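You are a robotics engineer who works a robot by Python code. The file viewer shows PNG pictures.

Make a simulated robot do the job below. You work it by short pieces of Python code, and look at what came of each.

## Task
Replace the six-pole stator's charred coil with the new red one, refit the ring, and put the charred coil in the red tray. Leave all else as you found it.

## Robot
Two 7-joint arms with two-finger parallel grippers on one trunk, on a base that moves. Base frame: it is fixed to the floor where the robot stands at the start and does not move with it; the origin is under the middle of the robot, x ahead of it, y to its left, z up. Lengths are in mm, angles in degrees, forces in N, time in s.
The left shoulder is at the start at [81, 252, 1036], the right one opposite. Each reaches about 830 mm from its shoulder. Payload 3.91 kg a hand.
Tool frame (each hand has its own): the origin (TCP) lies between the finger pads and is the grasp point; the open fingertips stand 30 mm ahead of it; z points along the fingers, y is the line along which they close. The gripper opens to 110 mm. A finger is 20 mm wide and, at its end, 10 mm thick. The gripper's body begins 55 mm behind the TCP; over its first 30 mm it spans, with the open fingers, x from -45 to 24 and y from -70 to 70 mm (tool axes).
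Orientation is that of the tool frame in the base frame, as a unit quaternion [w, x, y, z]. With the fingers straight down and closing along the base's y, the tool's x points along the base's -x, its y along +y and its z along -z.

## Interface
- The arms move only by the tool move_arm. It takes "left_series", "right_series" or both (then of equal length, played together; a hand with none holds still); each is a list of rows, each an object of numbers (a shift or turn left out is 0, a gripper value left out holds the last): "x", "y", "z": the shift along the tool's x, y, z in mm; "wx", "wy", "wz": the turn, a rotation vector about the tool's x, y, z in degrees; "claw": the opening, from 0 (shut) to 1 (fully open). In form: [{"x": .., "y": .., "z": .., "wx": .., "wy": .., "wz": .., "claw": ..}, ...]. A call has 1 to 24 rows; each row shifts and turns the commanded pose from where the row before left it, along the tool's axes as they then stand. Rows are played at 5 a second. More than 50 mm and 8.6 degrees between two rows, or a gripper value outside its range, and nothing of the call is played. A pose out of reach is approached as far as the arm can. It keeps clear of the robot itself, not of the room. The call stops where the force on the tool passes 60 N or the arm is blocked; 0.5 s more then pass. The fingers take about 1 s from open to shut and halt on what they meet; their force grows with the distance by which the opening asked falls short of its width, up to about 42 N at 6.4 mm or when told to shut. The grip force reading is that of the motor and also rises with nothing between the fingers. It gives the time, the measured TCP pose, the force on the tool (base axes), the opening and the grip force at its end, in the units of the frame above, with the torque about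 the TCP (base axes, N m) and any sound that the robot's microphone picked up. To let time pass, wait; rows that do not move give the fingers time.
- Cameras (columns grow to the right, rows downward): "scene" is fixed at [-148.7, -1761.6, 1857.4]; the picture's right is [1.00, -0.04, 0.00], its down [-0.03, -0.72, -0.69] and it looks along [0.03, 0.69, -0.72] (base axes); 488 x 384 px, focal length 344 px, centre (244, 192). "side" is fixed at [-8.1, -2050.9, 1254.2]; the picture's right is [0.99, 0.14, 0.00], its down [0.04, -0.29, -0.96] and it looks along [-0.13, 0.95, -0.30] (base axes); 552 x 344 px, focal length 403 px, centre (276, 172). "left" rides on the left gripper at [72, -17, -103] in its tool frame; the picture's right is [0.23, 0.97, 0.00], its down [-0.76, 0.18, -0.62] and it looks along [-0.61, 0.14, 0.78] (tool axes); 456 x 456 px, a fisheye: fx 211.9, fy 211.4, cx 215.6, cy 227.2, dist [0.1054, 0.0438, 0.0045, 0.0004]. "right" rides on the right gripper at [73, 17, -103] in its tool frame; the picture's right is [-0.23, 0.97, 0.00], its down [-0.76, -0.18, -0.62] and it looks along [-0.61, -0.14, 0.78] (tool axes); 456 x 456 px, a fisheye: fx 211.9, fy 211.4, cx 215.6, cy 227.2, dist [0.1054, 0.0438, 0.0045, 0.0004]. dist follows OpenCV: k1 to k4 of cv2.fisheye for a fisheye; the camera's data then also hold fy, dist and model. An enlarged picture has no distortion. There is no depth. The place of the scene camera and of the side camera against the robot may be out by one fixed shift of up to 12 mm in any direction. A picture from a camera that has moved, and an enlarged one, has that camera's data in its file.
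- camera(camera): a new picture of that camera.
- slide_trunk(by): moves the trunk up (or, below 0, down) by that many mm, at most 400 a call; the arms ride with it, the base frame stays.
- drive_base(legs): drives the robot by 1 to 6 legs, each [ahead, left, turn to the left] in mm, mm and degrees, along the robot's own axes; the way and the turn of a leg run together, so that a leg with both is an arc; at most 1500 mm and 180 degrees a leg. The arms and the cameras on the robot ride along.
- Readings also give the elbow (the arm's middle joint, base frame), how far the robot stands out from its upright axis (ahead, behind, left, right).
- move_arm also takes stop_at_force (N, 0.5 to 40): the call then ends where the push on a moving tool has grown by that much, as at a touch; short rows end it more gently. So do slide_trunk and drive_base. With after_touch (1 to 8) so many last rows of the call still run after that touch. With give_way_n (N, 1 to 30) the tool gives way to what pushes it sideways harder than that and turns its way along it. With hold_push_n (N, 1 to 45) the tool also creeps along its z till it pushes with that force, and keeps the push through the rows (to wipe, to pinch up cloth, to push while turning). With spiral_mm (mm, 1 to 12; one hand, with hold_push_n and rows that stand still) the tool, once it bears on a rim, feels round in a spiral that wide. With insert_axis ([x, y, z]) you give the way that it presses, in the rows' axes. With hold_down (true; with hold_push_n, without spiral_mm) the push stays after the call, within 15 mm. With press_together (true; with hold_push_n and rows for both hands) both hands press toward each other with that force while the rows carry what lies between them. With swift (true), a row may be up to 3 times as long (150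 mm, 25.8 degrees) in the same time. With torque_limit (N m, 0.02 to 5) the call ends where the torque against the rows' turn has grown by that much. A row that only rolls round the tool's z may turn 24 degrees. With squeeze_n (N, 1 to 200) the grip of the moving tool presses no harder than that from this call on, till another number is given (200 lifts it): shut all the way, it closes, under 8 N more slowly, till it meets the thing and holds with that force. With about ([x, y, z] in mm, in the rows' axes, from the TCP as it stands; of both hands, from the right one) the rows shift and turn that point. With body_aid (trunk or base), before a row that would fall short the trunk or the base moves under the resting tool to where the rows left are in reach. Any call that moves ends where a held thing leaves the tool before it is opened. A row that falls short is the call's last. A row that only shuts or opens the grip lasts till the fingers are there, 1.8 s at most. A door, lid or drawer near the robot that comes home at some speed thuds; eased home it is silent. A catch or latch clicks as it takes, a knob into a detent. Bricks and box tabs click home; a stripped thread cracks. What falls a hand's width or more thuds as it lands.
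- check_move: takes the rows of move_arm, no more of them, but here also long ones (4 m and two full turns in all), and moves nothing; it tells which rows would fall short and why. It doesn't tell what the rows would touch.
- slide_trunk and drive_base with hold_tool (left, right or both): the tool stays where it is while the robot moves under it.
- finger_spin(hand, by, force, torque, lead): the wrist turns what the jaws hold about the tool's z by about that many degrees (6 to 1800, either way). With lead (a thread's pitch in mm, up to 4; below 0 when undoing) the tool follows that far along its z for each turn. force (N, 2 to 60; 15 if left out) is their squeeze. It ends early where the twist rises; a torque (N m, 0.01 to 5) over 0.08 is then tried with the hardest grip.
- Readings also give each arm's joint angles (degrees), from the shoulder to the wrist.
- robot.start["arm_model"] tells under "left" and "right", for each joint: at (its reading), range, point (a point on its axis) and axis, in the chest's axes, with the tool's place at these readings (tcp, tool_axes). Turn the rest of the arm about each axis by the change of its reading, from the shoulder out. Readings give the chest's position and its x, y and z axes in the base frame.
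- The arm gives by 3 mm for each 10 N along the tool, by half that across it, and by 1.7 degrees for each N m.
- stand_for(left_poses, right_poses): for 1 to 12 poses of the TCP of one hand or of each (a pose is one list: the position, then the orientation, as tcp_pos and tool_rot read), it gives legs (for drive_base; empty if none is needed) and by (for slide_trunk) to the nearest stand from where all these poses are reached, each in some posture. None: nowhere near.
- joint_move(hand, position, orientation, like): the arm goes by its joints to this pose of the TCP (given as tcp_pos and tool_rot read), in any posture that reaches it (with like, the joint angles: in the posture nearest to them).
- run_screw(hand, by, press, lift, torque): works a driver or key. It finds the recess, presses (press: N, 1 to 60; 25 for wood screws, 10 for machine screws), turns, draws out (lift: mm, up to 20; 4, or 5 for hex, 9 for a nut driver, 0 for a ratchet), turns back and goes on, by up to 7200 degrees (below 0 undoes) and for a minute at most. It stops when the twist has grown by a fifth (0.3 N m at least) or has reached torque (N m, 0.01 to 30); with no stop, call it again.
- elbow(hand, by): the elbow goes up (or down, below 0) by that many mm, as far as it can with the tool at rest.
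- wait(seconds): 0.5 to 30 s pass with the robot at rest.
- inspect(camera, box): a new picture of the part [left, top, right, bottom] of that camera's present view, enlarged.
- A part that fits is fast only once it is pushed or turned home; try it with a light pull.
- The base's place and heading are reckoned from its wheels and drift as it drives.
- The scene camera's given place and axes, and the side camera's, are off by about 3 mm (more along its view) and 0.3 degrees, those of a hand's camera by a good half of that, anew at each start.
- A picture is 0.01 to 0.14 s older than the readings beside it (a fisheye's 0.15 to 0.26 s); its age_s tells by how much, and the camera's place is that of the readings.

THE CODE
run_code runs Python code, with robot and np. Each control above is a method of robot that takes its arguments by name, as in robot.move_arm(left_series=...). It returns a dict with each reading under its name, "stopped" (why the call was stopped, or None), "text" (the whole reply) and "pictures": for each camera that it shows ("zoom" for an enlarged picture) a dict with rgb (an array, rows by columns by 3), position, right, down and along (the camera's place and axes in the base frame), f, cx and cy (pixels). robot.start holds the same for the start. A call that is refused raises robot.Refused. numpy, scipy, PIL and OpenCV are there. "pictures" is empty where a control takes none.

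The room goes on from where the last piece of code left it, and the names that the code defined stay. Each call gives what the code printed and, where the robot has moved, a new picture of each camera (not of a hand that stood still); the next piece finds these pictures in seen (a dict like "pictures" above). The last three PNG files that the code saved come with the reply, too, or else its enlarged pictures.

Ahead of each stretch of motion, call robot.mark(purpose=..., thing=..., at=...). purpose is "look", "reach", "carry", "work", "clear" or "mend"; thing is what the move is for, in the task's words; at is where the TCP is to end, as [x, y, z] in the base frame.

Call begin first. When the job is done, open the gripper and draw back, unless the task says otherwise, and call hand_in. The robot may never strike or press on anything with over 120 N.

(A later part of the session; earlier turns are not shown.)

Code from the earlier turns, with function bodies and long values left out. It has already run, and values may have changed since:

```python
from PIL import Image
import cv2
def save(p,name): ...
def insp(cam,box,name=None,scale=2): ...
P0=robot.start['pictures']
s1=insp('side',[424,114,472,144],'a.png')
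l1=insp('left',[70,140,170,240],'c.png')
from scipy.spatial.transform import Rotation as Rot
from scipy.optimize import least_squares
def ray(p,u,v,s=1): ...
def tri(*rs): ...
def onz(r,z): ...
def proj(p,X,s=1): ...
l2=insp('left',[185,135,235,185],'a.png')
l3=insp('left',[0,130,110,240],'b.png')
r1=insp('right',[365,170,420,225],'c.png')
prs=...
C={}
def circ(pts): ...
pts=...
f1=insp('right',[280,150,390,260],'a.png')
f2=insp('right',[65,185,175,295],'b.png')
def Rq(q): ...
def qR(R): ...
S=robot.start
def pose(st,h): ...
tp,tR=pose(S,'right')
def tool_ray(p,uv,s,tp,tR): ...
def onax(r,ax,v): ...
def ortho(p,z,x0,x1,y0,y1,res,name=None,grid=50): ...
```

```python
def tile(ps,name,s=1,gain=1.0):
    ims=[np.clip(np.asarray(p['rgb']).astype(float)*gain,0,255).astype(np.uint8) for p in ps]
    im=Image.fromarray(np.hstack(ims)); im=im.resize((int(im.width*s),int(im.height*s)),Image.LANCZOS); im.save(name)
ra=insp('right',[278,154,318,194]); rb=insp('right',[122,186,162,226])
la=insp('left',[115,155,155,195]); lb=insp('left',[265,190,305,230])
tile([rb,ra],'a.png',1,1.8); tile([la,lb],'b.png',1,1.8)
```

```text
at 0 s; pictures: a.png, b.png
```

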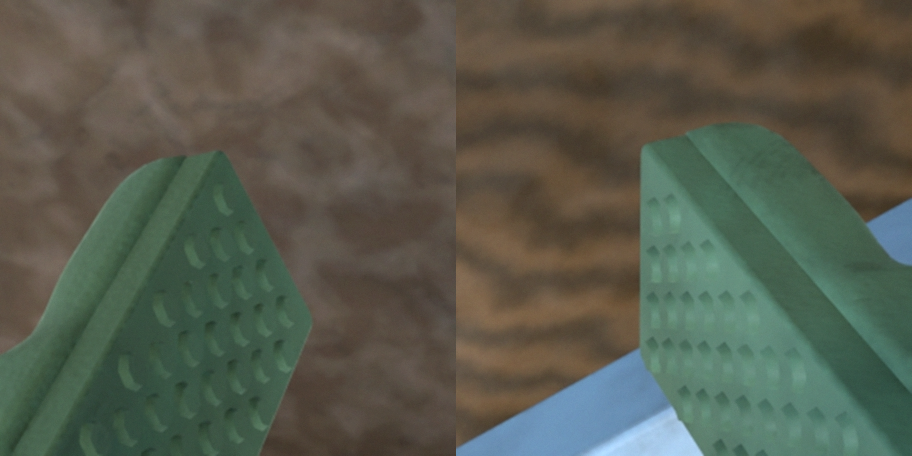

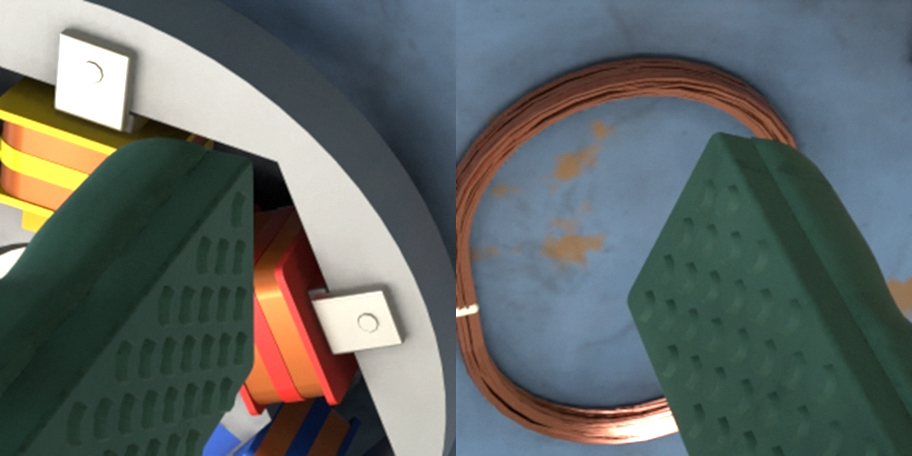

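```python
np.set_printoptions(precision=2,suppress=True)
def camR(p): return np.stack([p['right'],p['down'],p['along']],1)
fing={'right':[(rb,(222,149),(1,-1)),(rb,(313,323),(-1,-1)),(ra,(185,146),(1,1)),(ra,(184,358),(-1,1))],
      'left':[(la,(253,158),(1,-1)),(la,(253,368),(-1,-1)),(lb,(260,131),(1,1)),(lb,(171,300),(-1,1))]}
for h in fing:
    tp,tR=pose(S,h); p=P0[h]
    c0=tR.T@(p['position']-tp); print(h,c0,'\n',(tR.T@camR(p)).T.round(4).tolist())
    def res(x):
        out=[]
        for pp,uv,(sx,sy) in fing[h]:
            o,d=tool_ray(pp,uv,1,tp,tR); o=o+x[:3]; d=Rot.from_rotvec(np.radians(x[3:6])).apply(d)
            X=np.array([sx*x[6],sy*55,30]); out+=list(np.cross(X-o,d)/0.15)
        return np.r_[out,x[:3]/2,x[3:6]/0.2,(x[6]-10)/1]
    s=least_squares(res,np.r_[np.zeros(6),10]); print(s.x,s.fun[:12]*0.15,c0+s.x[:3])
def Rdown(yaw):
    a=np.radians(yaw); x=np.array([np.cos(a),np.sin(a),0]); z=np.array([0,0,-1.]); return np.stack([x,np.cross(z,x),z],1)
def P(p,yaw): return [float(v) for v in p]+qR(Rdown(yaw))
for yr in (111.3,-68.7):
    r=robot.stand_for(left_poses=[P((617,75,868),171.3),P((617,75,960),171.3)],right_poses=[P((633,33,870),yr),P((665,-122,850),yr),P((541,219,845),yr+10)])
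    print(r['text'])
```

```text
right [  73.44   18.65 -101.9 ] 
 [[-0.2269, 0.974, 0.0002], [-0.7611, -0.1771, -0.624], [-0.6078, -0.1417, 0.7814]]
[-2.33 -2.87  0.18 -0.04 -0.04  0.18  9.64] [-0.04  0.03  0.    0.05 -0.08 -0.01  0.01 -0.03  0.01 -0.01  0.09 -0.03] [  71.11   15.79 -101.72]
left [  72.39  -17.5  -104.64] 
 [[0.2275, 0.9738, -0.0018], [-0.7631, 0.1771, -0.6215], [-0.6048, 0.1427, 0.7834]]
[-0.1   1.64  2.48 -0.04  0.03 -0.07  9.59] [-0.04  0.03 -0.01  0.06 -0.03  0.03 -0.02 -0.03  0.01  0.01  0.03 -0.01] [  72.29  -15.86 -102.17]
legs: [[150.0, 75.0, 0.0]]
by: 0.0
legs: [[150.0, 75.0, 0.0]]
by: 0.0
at 0 s; pictures: scene, side
```

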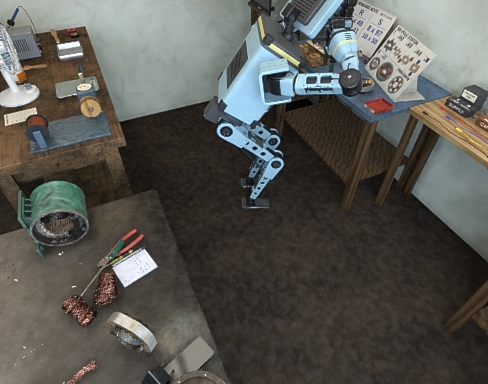

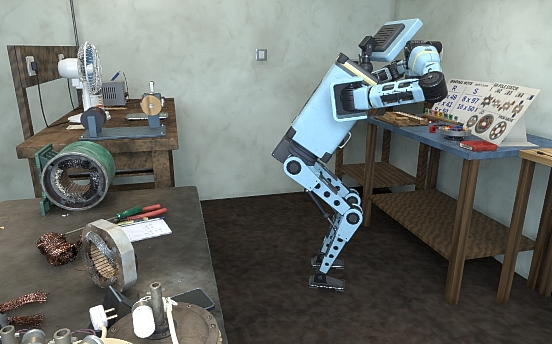

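```python
CORR={'right':np.array([-2.33,-2.87,0.18,-0.04,-0.04,0.18]),'left':np.array([-0.1,1.64,2.48,-0.04,0.03,-0.07])}
MOUNT={}
for h in ('left','right'):
    tp,tR=pose(S,h); MOUNT[h]=(tR.T@(P0[h]['position']-tp),tR.T@camR(P0[h]))
robot.mark(purpose='reach',thing='ring',at=[645,292,1055])
st=robot.drive_base(legs=[[150,75,0]]); print(st['text'])
```

```text
time_s: 1.8
left_tcp_pos: [646.3, 294.5, 1056.0]
left_tool_rot: [0.001, 0.001, 1.0, 0.0]
left_force: [0.3, 0.1, -0.2]
left_moment: [0.02, -0.02, -0.01]
left_finger_gap: 110.2
left_finger_force: 0.1
left_joint angles: [137.0, 40.8, -71.3, 98.2, -74.9, 115.2, -117.5]
left_elbow: [489.6, 522.8, 1106.7]
right_tcp_pos: [497.2, -40.5, 1053.3]
right_tool_rot: [0.0, 0.002, 1.0, 0.0]
right_force: [0.2, 0.6, -0.7]
right_moment: [-0.02, 0.02, -0.02]
right_finger_gap: 109.9
right_finger_force: 0.1
right_joint angles: [132.9, 28.5, -57.8, 122.2, -61.5, 115.2, -77.4]
right_elbow: [530.6, -310.4, 1100.8]
trunk travel left (down, up): [-297.0, 217.0]
robot x, y, heading: [153.5, 77.4, -0.0]
stands out: [545.0, 316.0, 524.0, 462.0]
chest position: [215.5, 76.6, 1047.3]
chest axes: [[0.8311, -0.0012, -0.5561], [0.0013, 1.0, -0.0002], [0.5561, -0.0006, 0.8311]]
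at 2 s; pictures: scene, right, left, side
```

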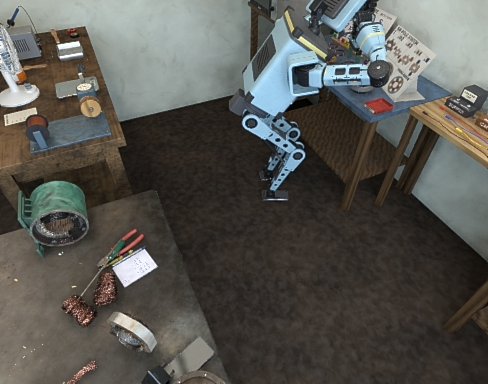

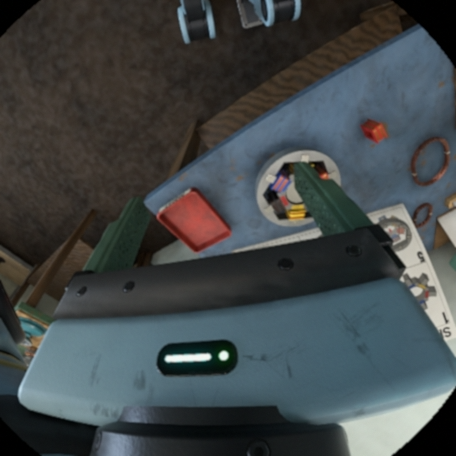

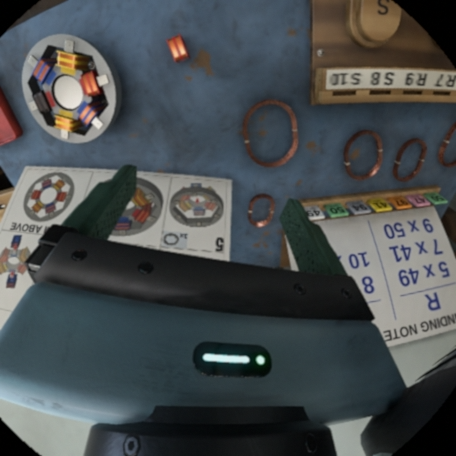

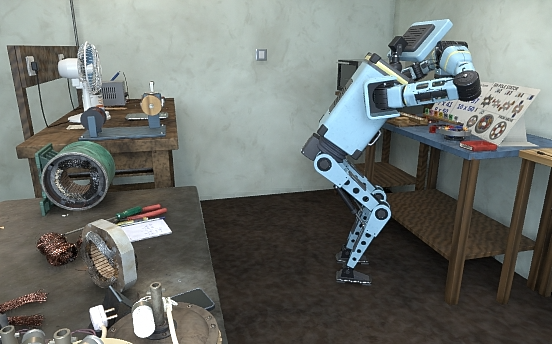

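```python
st1=st; P1=dict(seen)
for h in ('left','right'):
    tp,tR=pose(st,h); print(h,tR.T@(seen[h]['position']-tp),MOUNT[h][0],np.degrees(Rot.from_matrix(tR.T@camR(seen[h])@MOUNT[h][1].T).as_rotvec()))
L1=insp('left',[12,28,132,148],'a.png')
R1=insp('right',[250,142,346,238],'b.png')
L1c=insp('left',[158,28,198,68]); R1c=insp('right',[354,111,394,151]); tile([L1c,R1c],'c.png',1.3,1.3)
```

```text
left [  73.36  -17.55 -103.35] [  72.39  -17.5  -104.64] [ 0.12  0.01 -0.05]
right [  73.57   16.91 -103.5 ] [  73.44   18.65 -101.9 ] [ 0.04 -0.02 -0.14]
at 2 s; pictures: a.png, b.png, c.png
```

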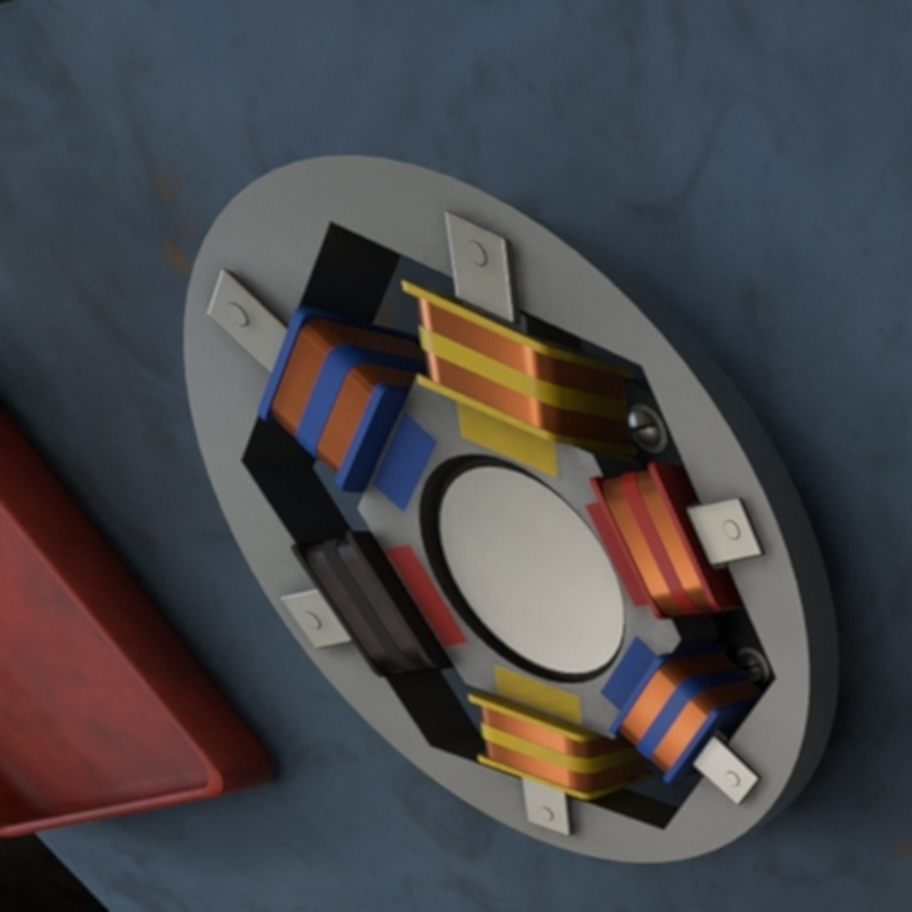

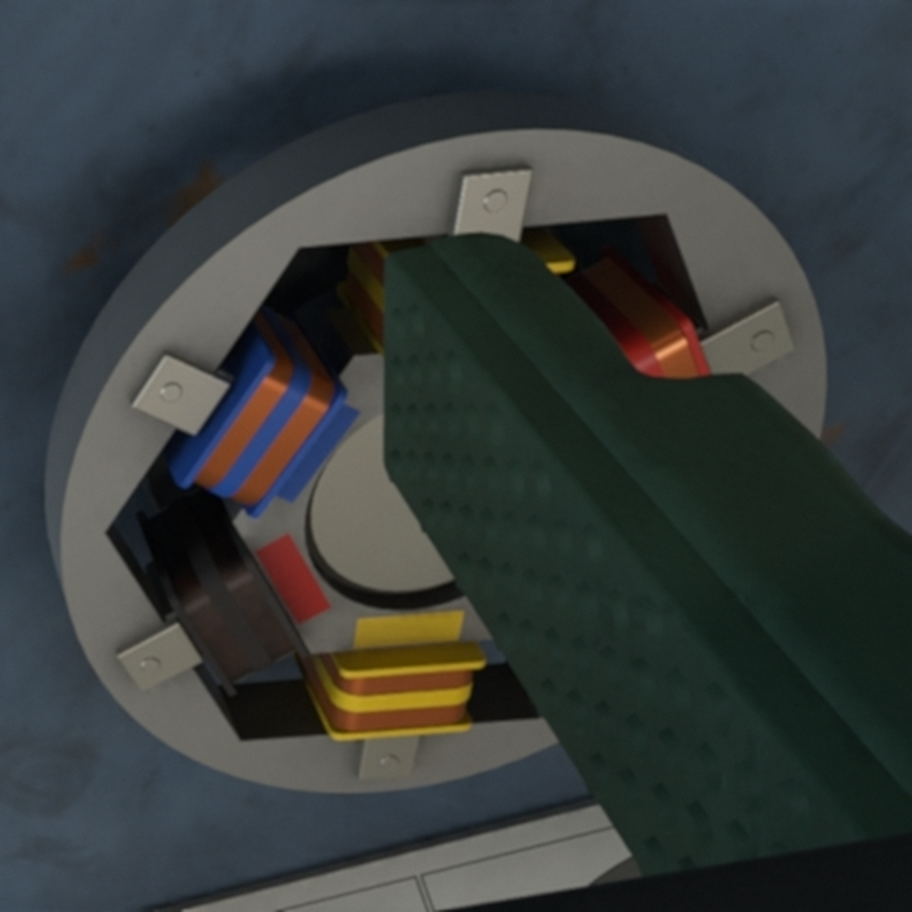

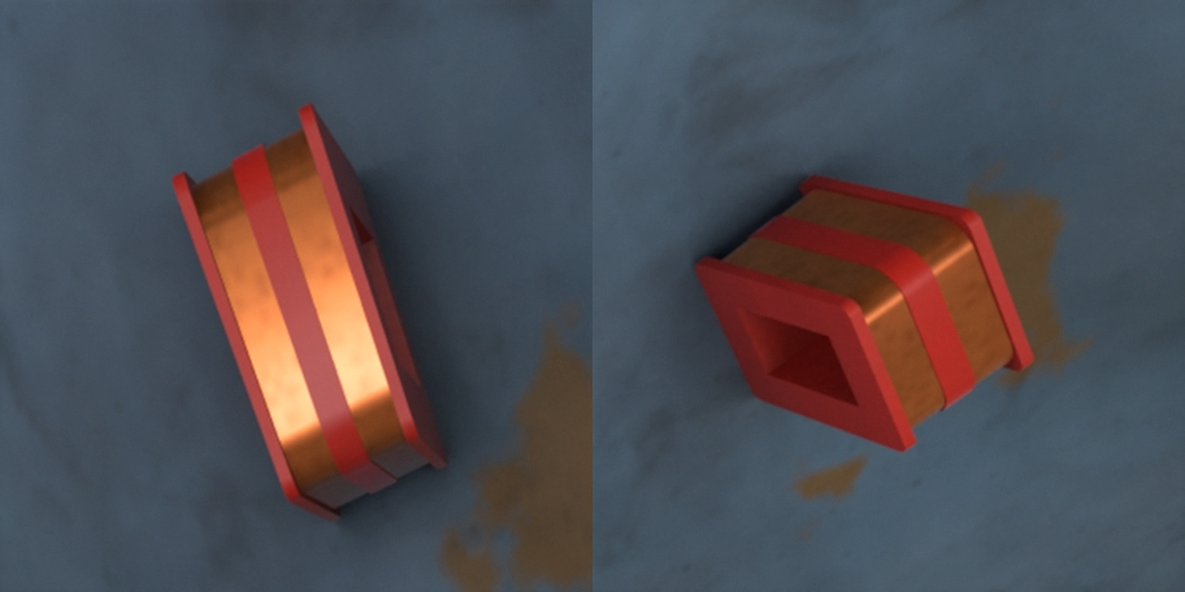

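```python
MG={'left':np.array([72.4,-17.3,-103.4]),'right':np.array([73.3,17.3,-102.8])}
MT={'left':np.array([72.29,-15.86,-102.17]),'right':np.array([71.11,15.79,-101.72])}
def orth(M): u,_,v=np.linalg.svd(M); return u@v
MR={h:orth(MOUNT[h][1]+pose(st1,h)[1].T@camR(P1[h])) for h in MG}
def toolof(p,h):
    R=orth(camR(p))@MR[h].T; return np.array(p['position'])-R@MG[h],R
def fix(p,h):
    t,R=toolof(p,h); q=dict(p); q['position']=t+R@MT[h]; return q
A=fix(L1,'left');B=fix(R1,'right')
prs={'rb1':((237,314),(171,391)),'ry1':((477,253),(495,201)),'rr':((731,529),(762,341)),'ry2':((546,814),(388,761)),'rk':((313,621),(149,663)),
 'c1':((243,460),(106,531)),'c2':((331,221),(300,247)),'c3':((641,365),(667,214)),'c6':((430,745),(239,741))}
for k,(a,b) in prs.items(): print(k,*tri(ray(A,*a,2),ray(B,*b,2)))
Ac=fix(L1c,'left');Bc=fix(R1c,'right')
for k,a,b in [('tnl',(180,178),(851,301)),('tnr',(306,108),(972,213)),('tfl',(290,496),(906,447)),('tfr',(412,436),(1026,365))]:
    print(k,*tri(ray(Ac,*a,1.3),ray(Bc,b[0]-592.5,b[1],1.3)))
```

```text
rb1 [584.44  25.62 853.44] [0.2, 0.2]
ry1 [561.01  83.92 852.99] [0.0, 0.0]
rr [599.71 133.53 852.76] [0.2, 0.2]
ry2 [685.69  66.56 852.67] [0.6, 0.6]
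rk [646.93  16.86 852.77] [0.5, 0.5]
c1 [614.02  11.34 849.96] [0.1, 0.1]
c2 [563.02  50.95 849.98] [0.0, 0.0]
c3 [572.03 115.19 849.69] [0.1, 0.1]
c6 [674.34  35.25 849.8 ] [0.2, 0.2]
tnl [538.86 207.09 833.59] [0.3, 0.3]
tnr [530.   220.98 833.74] [0.3, 0.3]
tfl [563.84 222.25 833.25] [0.4, 0.4]
tfr [554.86 236.58 833.32] [0.3, 0.3]
at 2 s; pictures: none, as the robot has not moved
```

```python
from scipy.interpolate import CubicSpline
from math import comb
def bez(pts,n=400):
    pts=np.array(pts,float);k=len(pts)-1;t=np.linspace(0,1,n)[:,None]
    return sum(comb(k,i)*t**i*(1-t)**(k-i)*pts[i] for i in range(k+1))
def ease(n,a=0.3):
    t=np.linspace(0,1,n*50+1); v=np.minimum(1,np.minimum(t,1-t)/a); s=np.cumsum(v); s=(s-s[0])/(s[-1]-s[0]); return s[::50]
def plan(p0,R0,ctrl,R1,n,claw=None,rot_span=(0,1),claw_span=(0,1),curve=None):
    c=bez([p0]+list(ctrl)) if curve is None else curve
    L=np.r_[0,np.cumsum(np.linalg.norm(np.diff(c,axis=0),axis=1))]; L=L/L[-1] if L[-1]>1e-9 else np.linspace(0,1,len(c))
    w=Rot.from_matrix(R0.T@R1).as_rotvec(); rows=[];p=np.array(p0,float);R=R0
    for s in ease(n)[1:]:
        q=np.array([np.interp(s,L,c[:,i]) for i in range(3)])
        u=np.clip((s-rot_span[0])/(rot_span[1]-rot_span[0]),0,1); Rn=R0@Rot.from_rotvec(w*u).as_matrix()
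        d=R.T@(q-p); ww=np.degrees(Rot.from_matrix(R.T@Rn).as_rotvec())
        row=dict(zip(('x','y','z','wx','wy','wz'),[float(round(v,4)) for v in np.r_[d,ww]]))
        if claw is not None and s>=claw_span[0]: row['claw']=float(claw)
        rows.append(row);p=q;R=Rn
    return rows
def lim(rows): return max(np.linalg.norm([r['x'],r['y'],r['z']]) for r in rows),max(np.linalg.norm([r['wx'],r['wy'],r['wz']]) for r in rows)
def yawof(R): return np.degrees(np.arctan2(R[1,0],R[0,0]))
def now(h):
    r=robot.camera(camera=h); return toolof(r['pictures'][h],h)
for h in MG:
    t,R=now(h); print(h,t,yawof(R),np.degrees(R[:2,2]))
CMD={h:(now(h)[0],Rdown(180)) for h in MG}
tl=np.array([623.3,75.2,912.]); tr=np.array([620,-140,1000.])
rl=plan(*CMD['left'],[(625,85,1030),tl],Rdown(171.9),13,claw=95/110)
rr=plan(*CMD['right'],[(540,-140,1045),tr],Rdown(111.9),13,claw=40/110)
print(lim(rl),lim(rr))
print(robot.check_move(left_series=rl,right_series=rr)['text'])
```

```text
left [ 645.32  294.18 1055.92] 179.9090036824883 [ 0.11 -0.06]
right [ 496.97  -40.84 1054.02] 179.84274947739544 [ 0.01 -0.02]
(np.float64(31.357000369614436), np.float64(0.8901)) (np.float64(19.599815882298486), np.float64(7.4835))
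every row is in reach
at 2 s; pictures: scene, side
```

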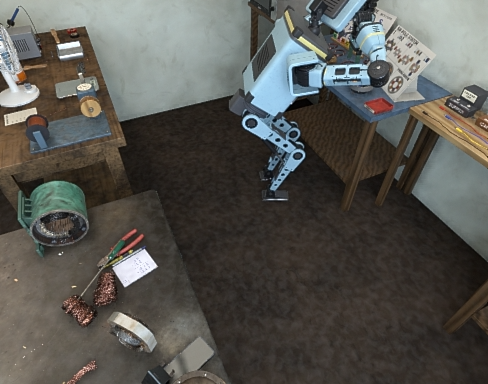

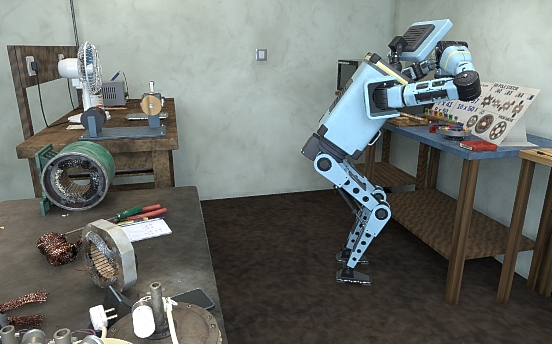

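```python
LOG=[]
def brief(st):
    print('t',st['time_s'],'stopped:',st['stopped'])
    for h in ('left','right'):
        tp,tR=pose(st,h)
        print(h,tp,'yaw %.2f'%yawof(tR),'F',st[h+'_force'],'M',st[h+'_moment'],'gap',st[h+'_finger_gap'],'gf',st[h+'_finger_force'],'q',st[h+'_joint angles'],'elb',st[h+'_elbow'])
        if h in st['pictures']:
            p=st['pictures'][h]; t,R=toolof(p,h); print('   cam-tcp',t,'yaw %.2f'%yawof(R),'lean',np.degrees(R[:2,2]),'cmd',CMD[h][0]); LOG.append((h,R.T@(p['position']-tp)))
    for l in st['text'].split('\n'):
        if not l.startswith(('left_','right_','time_s','trunk','robot x','stands','chest')): print('  >',l)
tl=np.array([623.3,75.2,900.])
rl=plan(*CMD['left'],[(625,85,1030),tl],Rdown(171.9),13,claw=95/110)
rr=plan(*CMD['right'],[(540,-140,1045),tr],Rdown(111.9),13,claw=38/110)
robot.mark(purpose='reach',thing='ring',at=[623,75,860])
st=robot.move_arm(left_series=rl,right_series=rr)
CMD['left']=(tl,Rdown(171.9));CMD['right']=(tr,Rdown(111.9))
brief(st); print(st['chest position'])
```

```text
t 4.8 stopped: None
left [622.7  74.9 900.9] yaw 172.09 F [-0.2, 0.1, 0.0] M [-0.03, 0.0, 0.05] gap 94.9 gf 0.0 q [132.8, 13.3, -91.6, 96.8, -81.1, 89.7, -104.6] elb [556.4, 377.0, 1090.0]
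right [ 619.1 -139.8  999.1] yaw 111.92 F [-0.4, 0.1, 0.7] M [-0.01, -0.01, 0.03] gap 38.4 gf 0.1 q [141.2, 47.1, -84.9, 109.5, -72.4, 102.4, -47.0] elb [467.8, -400.3, 1112.9]
  > left joints allow a turn about the tool's z of: [60.0, -300.0]
  > right joints allow a turn about the tool's z of: [220.0, -120.0]
[214.2, 75.4, 1047.9]
at 5 s; pictures: scene, right, left, side
```

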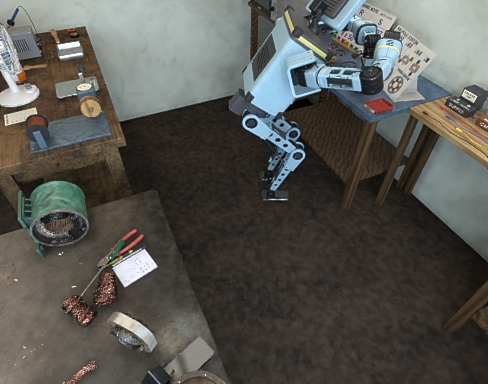

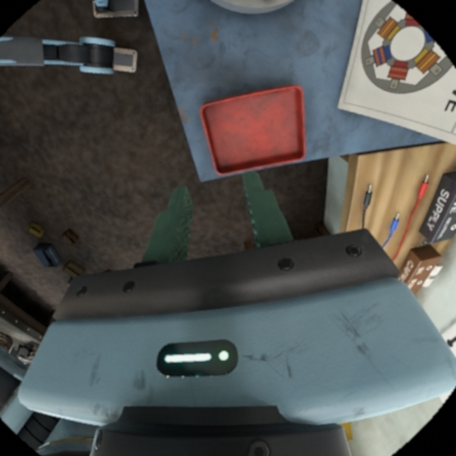

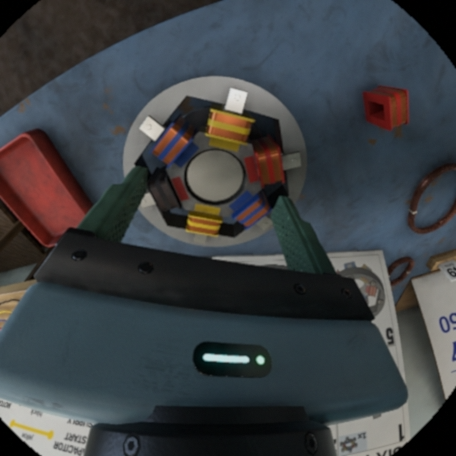

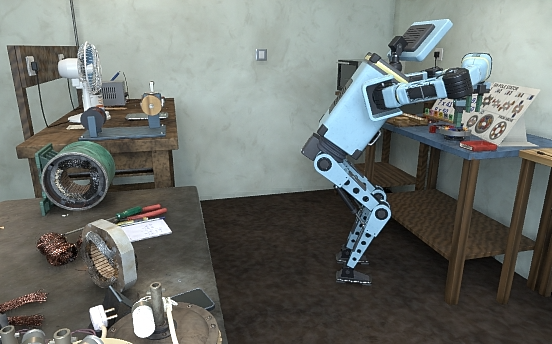

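```python
def zi(cam,box,name=None,scale=2,gain=1.0):
    p=robot.inspect(camera=cam,box=box)['pictures']['zoom']
    if name: tile([p],name,scale,gain)
    return fix(p,cam) if cam in MG else p
def cur(h,pr=True):
    t,R=now(h)
    if pr: print(h,'cam-tcp',t,'yaw %.2f'%yawof(R),'lean',np.degrees(R[:2,2]),'cmd',CMD[h][0],'%.2f'%yawof(CMD[h][1]))
    return t,R
TL2=cur('left');cur('right')
L2=zi('left',[115,62,315,262],'a.png',2.5,1.5)
S2=zi('side',[428,112,484,147],'b.png')
L2c=zi('left',[356,76,420,140],'c.png',2,1.5)
```

```text
left cam-tcp [622.51  75.04 900.04] yaw 172.00 lean [0.17 0.16] cmd [623.3  75.2 900. ] 171.90
right cam-tcp [ 620.21 -140.8  1000.35] yaw 111.87 lean [0.09 0.21] cmd [ 620. -140. 1000.] 111.90
at 5 s; pictures: a.png, b.png, c.png
```

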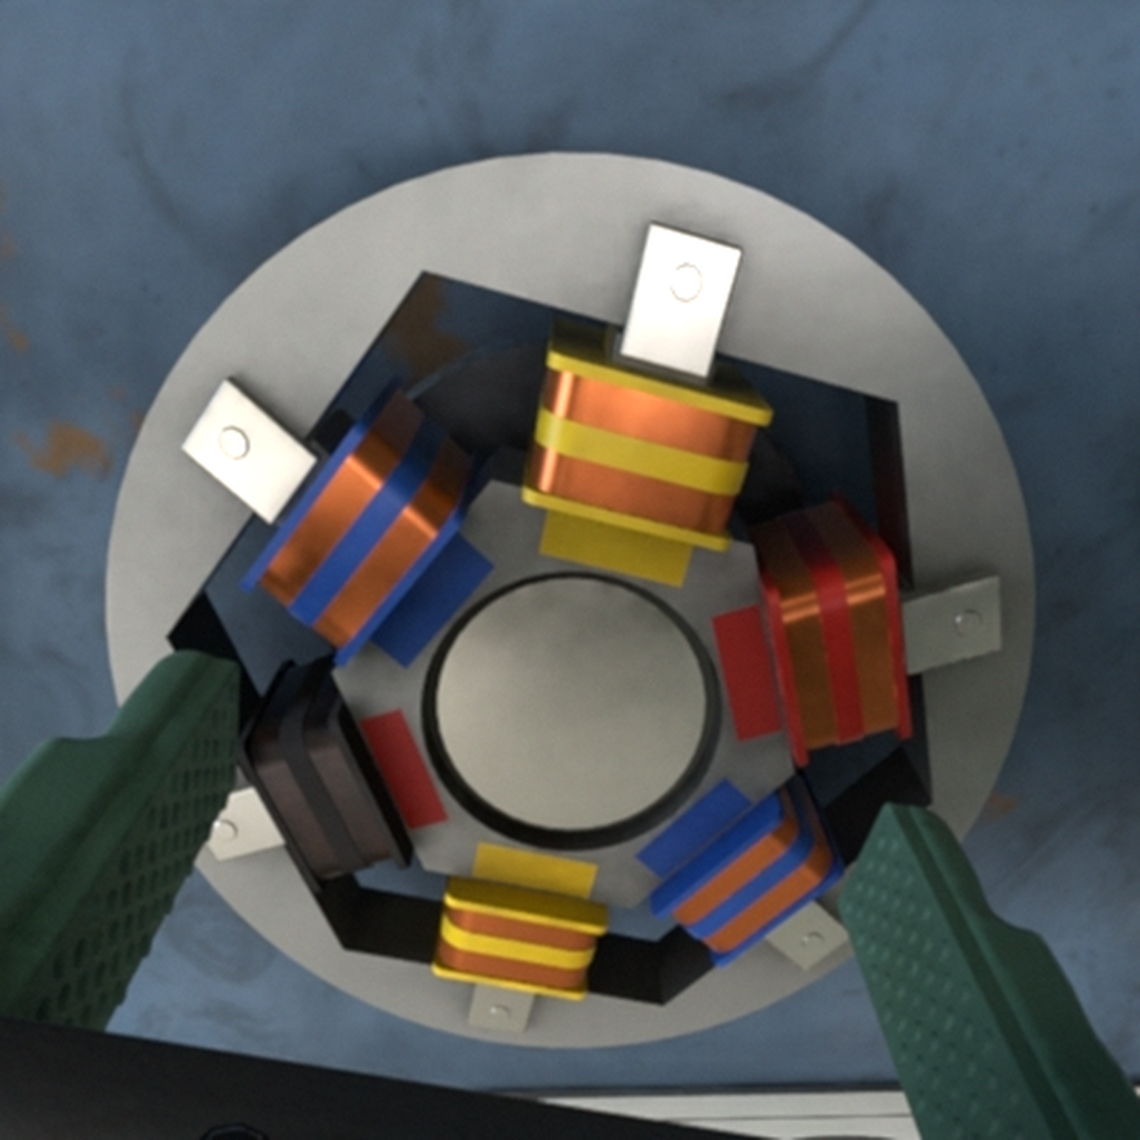

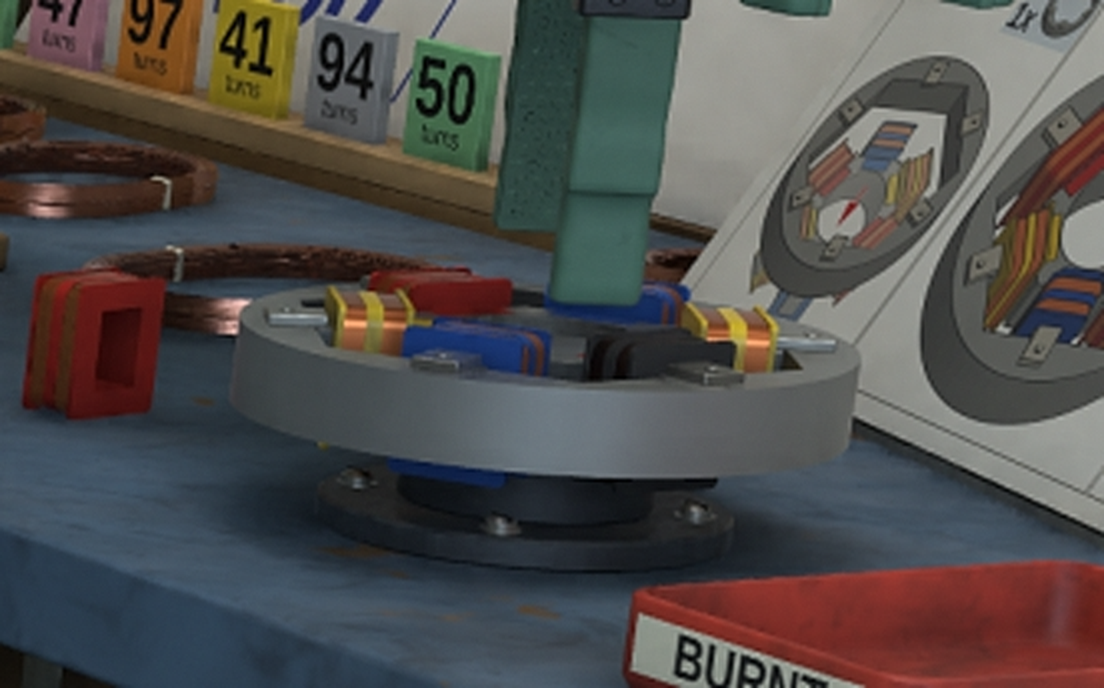

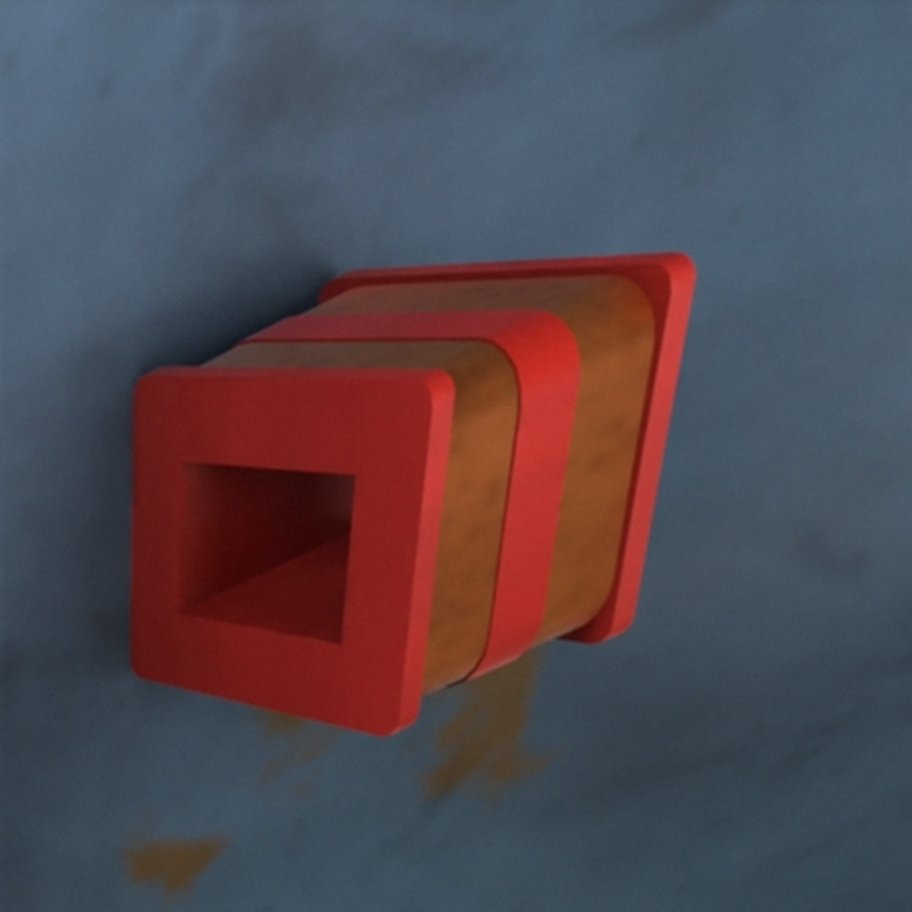

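```python
# corner i at angle th+60*i ; th ~ -98
cor={'L2':[(167,637),(424,270),(898,401),(932,803),(665,1004),(343,948)],
     'A':[(243,460),(331,221),(641,365),(775,678),(665,829),(430,745)],
     'B':[(106,531),(300,247),(667,214),None,None,(239,741)]}
riv={'L2':[(234,442),(686,283),(968,622),(812,939),(499,1011),(223,829)],
     'A':[(237,314),(477,253),(731,529),(732,778),(546,814),(313,621)],
     'B':[(171,391),(495,201),(762,341),None,(388,761),(149,663)]}
V={'L2':(L2,2.5),'A':(A,2),'B':(B,2)}
def u(a): a=np.radians(a); return np.array([np.cos(a),np.sin(a),0])
def res(x,keys):
    out=[]
    for k in keys:
        p,s=V[k]
        for i in range(6):
            for obs,X in ((cor[k][i],x[:3]+x[4]*u(x[3]-60*i)),(riv[k][i],x[:3]+x[5]*u(x[3]-30-60*i)+[0,0,x[6]])):
                if obs is None: continue
                o,d=ray(p,*obs,s); out+=list(np.cross(X-o,d))
    return np.array(out)
for keys in (['L2','A'],['L2','B'],['A','B'],['L2','A','B']):
    s=least_squares(res,[623,75,850,-98,64.8,63,3],args=(keys,)); print(keys,s.x,np.sqrt((s.fun**2).mean()))
RC=s.x[4]
s=least_squares(lambda x:res(np.r_[x[:4],RC,x[4:]],['L2']),[623,75,850,-98,63,3]); print(s.x,np.sqrt((s.fun**2).mean()))
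RING=s.x.copy()
print('coil top',tri(ray(L2,772,420,2.5),ray(B,574,266,2)),tri(ray(L2,243,586,2.5),ray(A,259,416,2)),tri(ray(L2,340,664,2.5),ray(A,338,486,2)))
def draw(im,pts,x1,y1,res,col=(0,255,0)):
    q=np.array([[(y1-p[1])/res,(x1-p[0])/res] for p in pts]); cv2.polylines(im,[np.round(q*16).astype(np.int32)],True,col,1,cv2.LINE_AA,4)
c=RING[:3]
im=ortho(L2,c[2]+7,c[0]-80,c[0]+80,c[1]-80,c[1]+80,0.15,grid=0); im=np.clip(im*1.6,0,255).astype(np.uint8)
draw(im,[c+RC*u(RING[3]+60*i) for i in range(6)],c[0]+80,c[1]+80,0.15,(255,255,0))
t,R=TL2
for sy in (1,-1): draw(im,[t+R@np.array([a,sy*b,40]) for a,b in ((10,47.5),(-10,47.5),(-10,57.5),(10,57.5))],c[0]+80,c[1]+80,0.15)
Image.fromarray(im).save('a.png')
```

```text
['L2', 'A'] [622.57  75.34 848.83 -98.    65.01  63.03   3.36] 0.6780161842093402
['L2', 'B'] [621.5   75.38 850.26 -97.93  64.32  62.32   3.19] 0.5374599673337143
['A', 'B'] [623.29  75.26 849.71 -98.    64.91  62.93   3.25] 0.195040009885785
['L2', 'A', 'B'] [622.64  75.42 849.28 -97.97  64.84  62.85   3.29] 0.6158533404675969
[621.55  75.81 848.54 -98.09  62.84   3.11] 0.1460955288550837
coil top (array([572.8 ,  96.42, 859.56]), [0.8, 0.8]) (array([601.88,  26.13, 856.94]), [1.4, 1.4]) (array([612.27,  39.38, 856.76]), [1.2, 1.2])
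at 5 s; pictures: a.png
```

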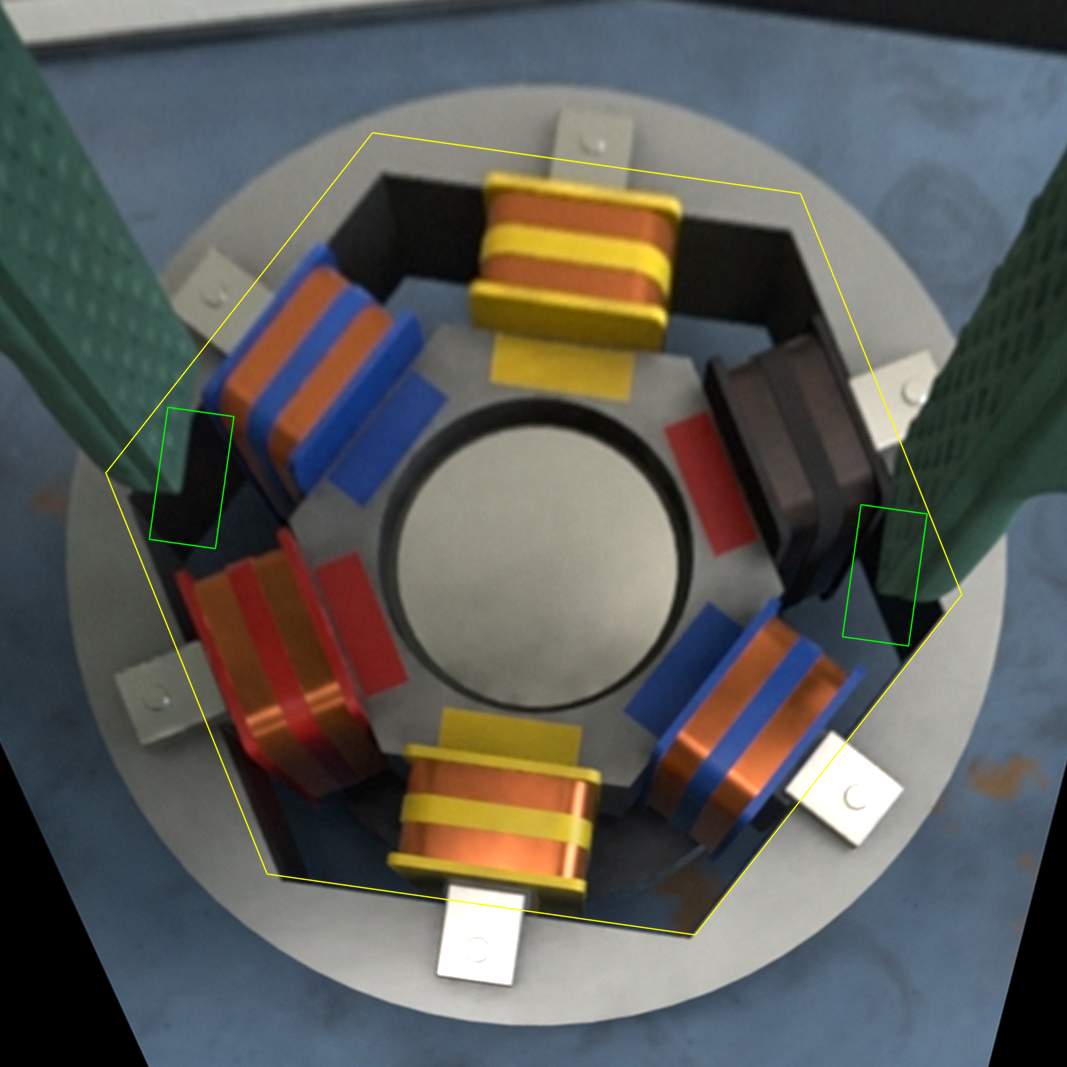

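```python
def rows_to(h,pts,claws=None):
    p,R=CMD[h]; rows=[]
    for i,q in enumerate(pts):
        d=R.T@(np.array(q,float)-p); r=dict(x=float(d[0]),y=float(d[1]),z=float(d[2]))
        if claws and claws[i] is not None: r['claw']=claws[i]/110
        rows.append(r); p=np.array(q,float)
    return rows
gx,gy=623.3-1.05,75.2+0.7
zs=[896,891,886,883,881.5,880.3,879,876,871,866,862,859]
rows=rows_to('left',[(gx,gy,z) for z in zs],[99.3,None,None,96.2]+[None]*8)
robot.mark(purpose='reach',thing='ring',at=[gx,gy,859])
st=robot.move_arm(left_series=rows,stop_at_force=5)
if not st['stopped']: CMD['left']=(np.array([gx,gy,859.]),CMD['left'][1])
brief(st); TL3=cur('left')
L3=zi('left',[95,70,335,310],'a.png',2.5,1.6)
S3=zi('side',[428,112,484,147],'b.png')
```

```text
t 6.2 stopped: stopped in row 4 (left hand): the force on the tool changed by as much as was asked; the commanded pose now lies on the row's line, as far along as the tool got
left [622.8  75.3 888.8] yaw 172.09 F [-0.8, -0.4, 0.6] M [-0.03, -0.01, 0.02] gap 96.1 gf 0.1 q [131.7, 13.6, -92.2, 97.4, -82.3, 88.8, -104.2] elb [558.3, 375.1, 1081.3]
right [ 618.7 -139.8  999.3] yaw 112.02 F [-0.3, 0.5, 0.0] M [0.02, 0.02, 0.02] gap 38.4 gf 0.0 q [141.2, 47.1, -84.9, 109.6, -72.5, 102.4, -47.1] elb [467.8, -400.3, 1112.9]
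  > left joints allow a turn about the tool's z of: [60.0, -300.0]
  > stopped in row 4 (left hand): the force on the tool changed by as much as was asked; the commanded pose now lies on the row's line, as far along as the tool got
left cam-tcp [624.06  75.52 888.58] yaw 172.02 lean [ 0.15 -0.03] cmd [623.3  75.2 900. ] 171.90
at 6 s; pictures: scene, left, side, a.png, b.png
```

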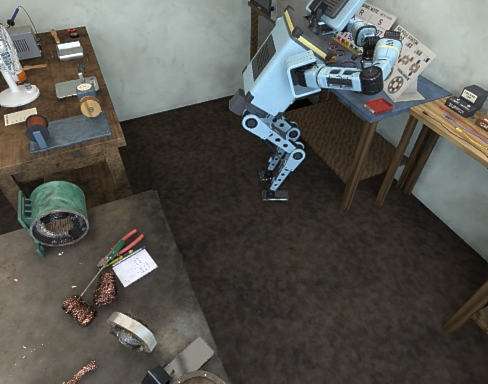

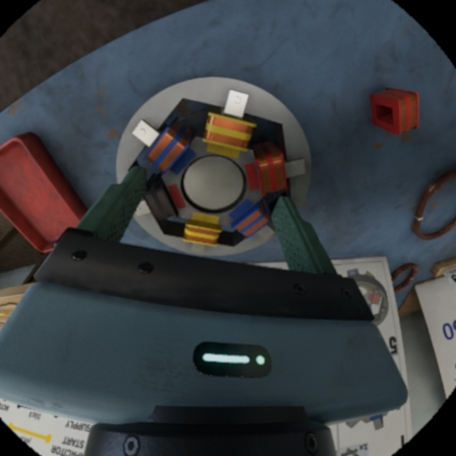

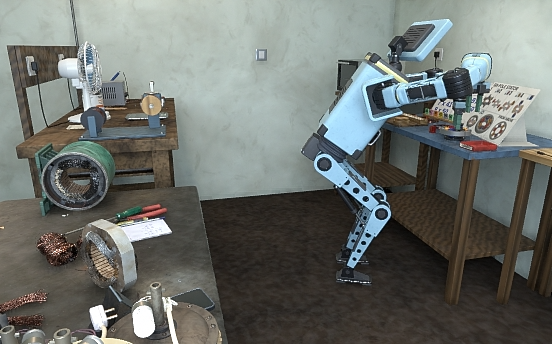

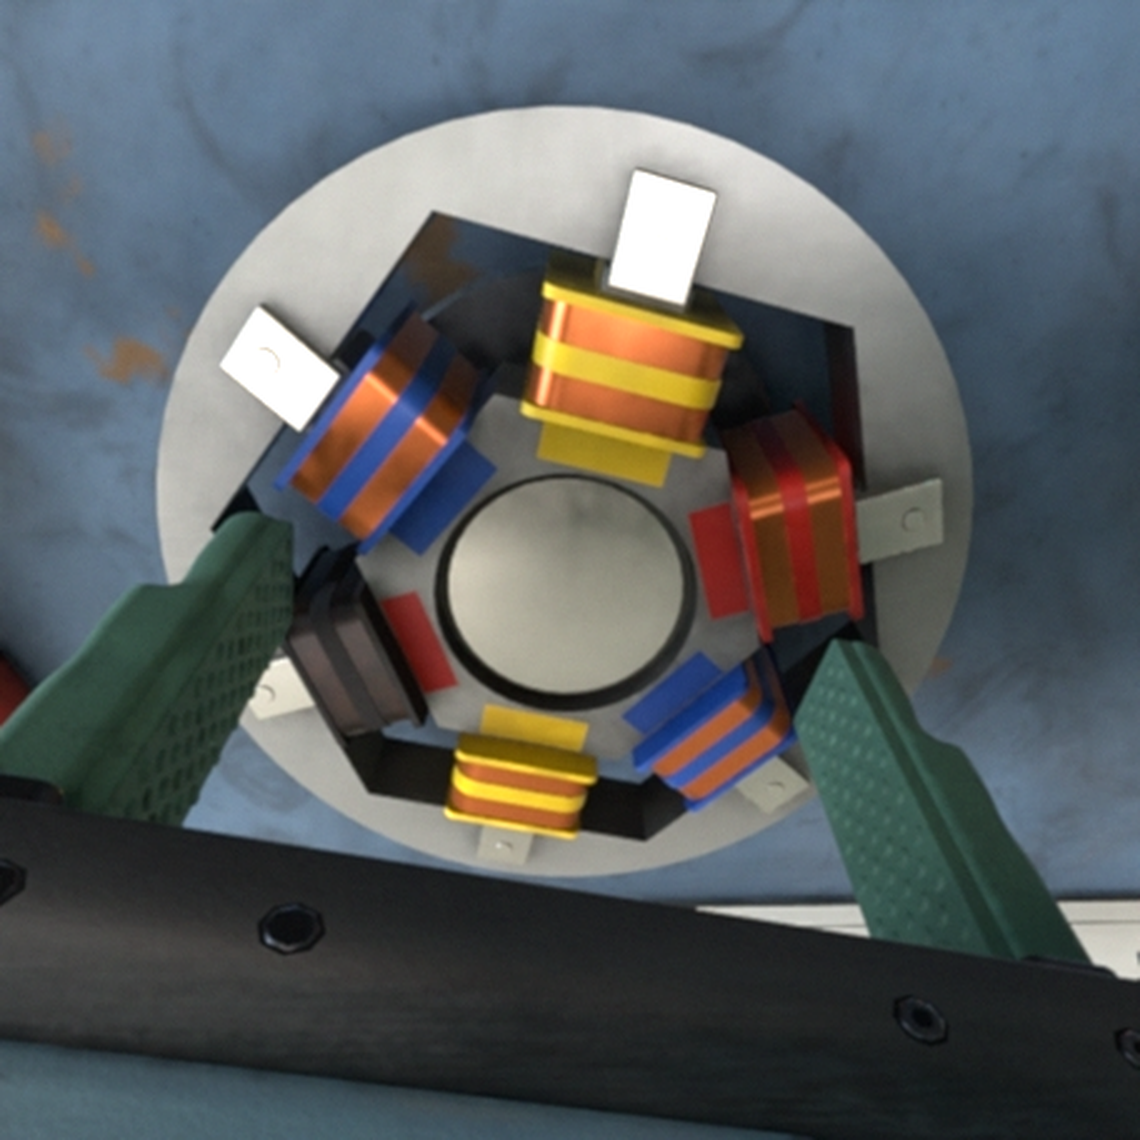

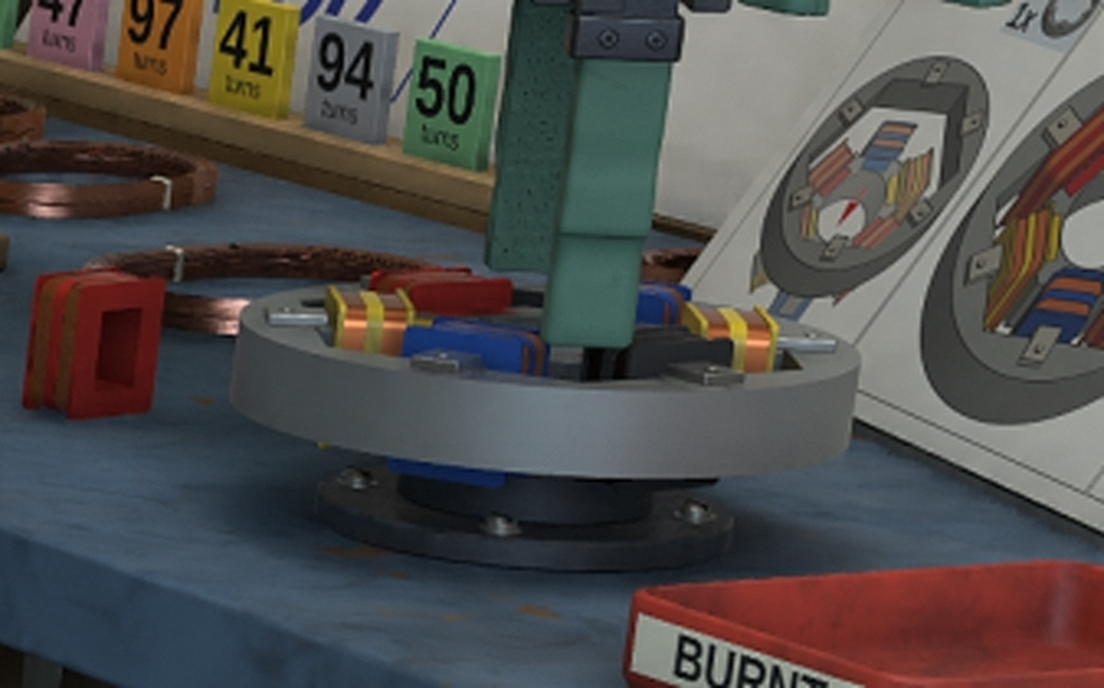

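```python
def intool(p,h):
    # picture expressed in a frame riding with the tool: origin TCP, axes of the commanded (level) pose
    t,R=toolof(p,h); Rc=CMD[h][1]; M=Rc@R.T; q=dict(p)
    q['position']=Rc@MT[h]
    for k in ('right','down','along'): q[k]=M@np.array(p[k])
    return q
def fitring(p,s,cs,rs,free_tilt=False):
    def res(x):
        out=[]; T=Rot.from_rotvec(np.radians([x[4],x[5],0])).as_matrix()
        for i in range(6):
            for obs,X in ((cs[i],RC*u(x[3]-60*i)),(rs[i],62.85*u(x[3]-30-60*i)+[0,0,3.2])):
                if obs is None: continue
                o,d=ray(p,*obs,s); out+=list(np.cross(x[:3]+T@X-o,d))
        return np.r_[out,x[4:]*(1e-4 if free_tilt else 1e3)]
    r=least_squares(res,[0,0,-40,-98,0,0]); return r.x,np.sqrt((r.fun**2).mean())
for ft in (False,True):
    print(fitring(intool(L2,'left'),2.5,cor['L2'],riv['L2'],ft))
    print(fitring(intool(L3,'left'),2.5,[(211,528),(433,210),(853,327),None,(645,841),(368,793)],[(267,362),None,(915,520),(776,787),(504,846),(265,693)],ft))
za=zi('left',[120,140,190,210]); zb=zi('left',[245,170,315,240]); tile([za,zb],'a.png',1.4,2.2)
zs_=zi('side',[448,122,470,136],'b.png',2,1.4)
```

```text
(array([ -1.08,   0.61, -51.65, -98.17,  -0.  ,   0.  ]), np.float64(0.16484419870664482))
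(array([ -0.42,  -0.4 , -39.71, -98.32,  -0.  ,   0.  ]), np.float64(0.15465698583400034))
(array([ -1.14,   0.65, -51.36, -98.23,  -0.35,   0.51]), np.float64(0.12602905126168046))
(array([ -0.47,  -0.37, -39.42, -98.36,  -0.15,   0.52]), np.float64(0.11450781622012371))
at 6 s; pictures: a.png, b.png
```

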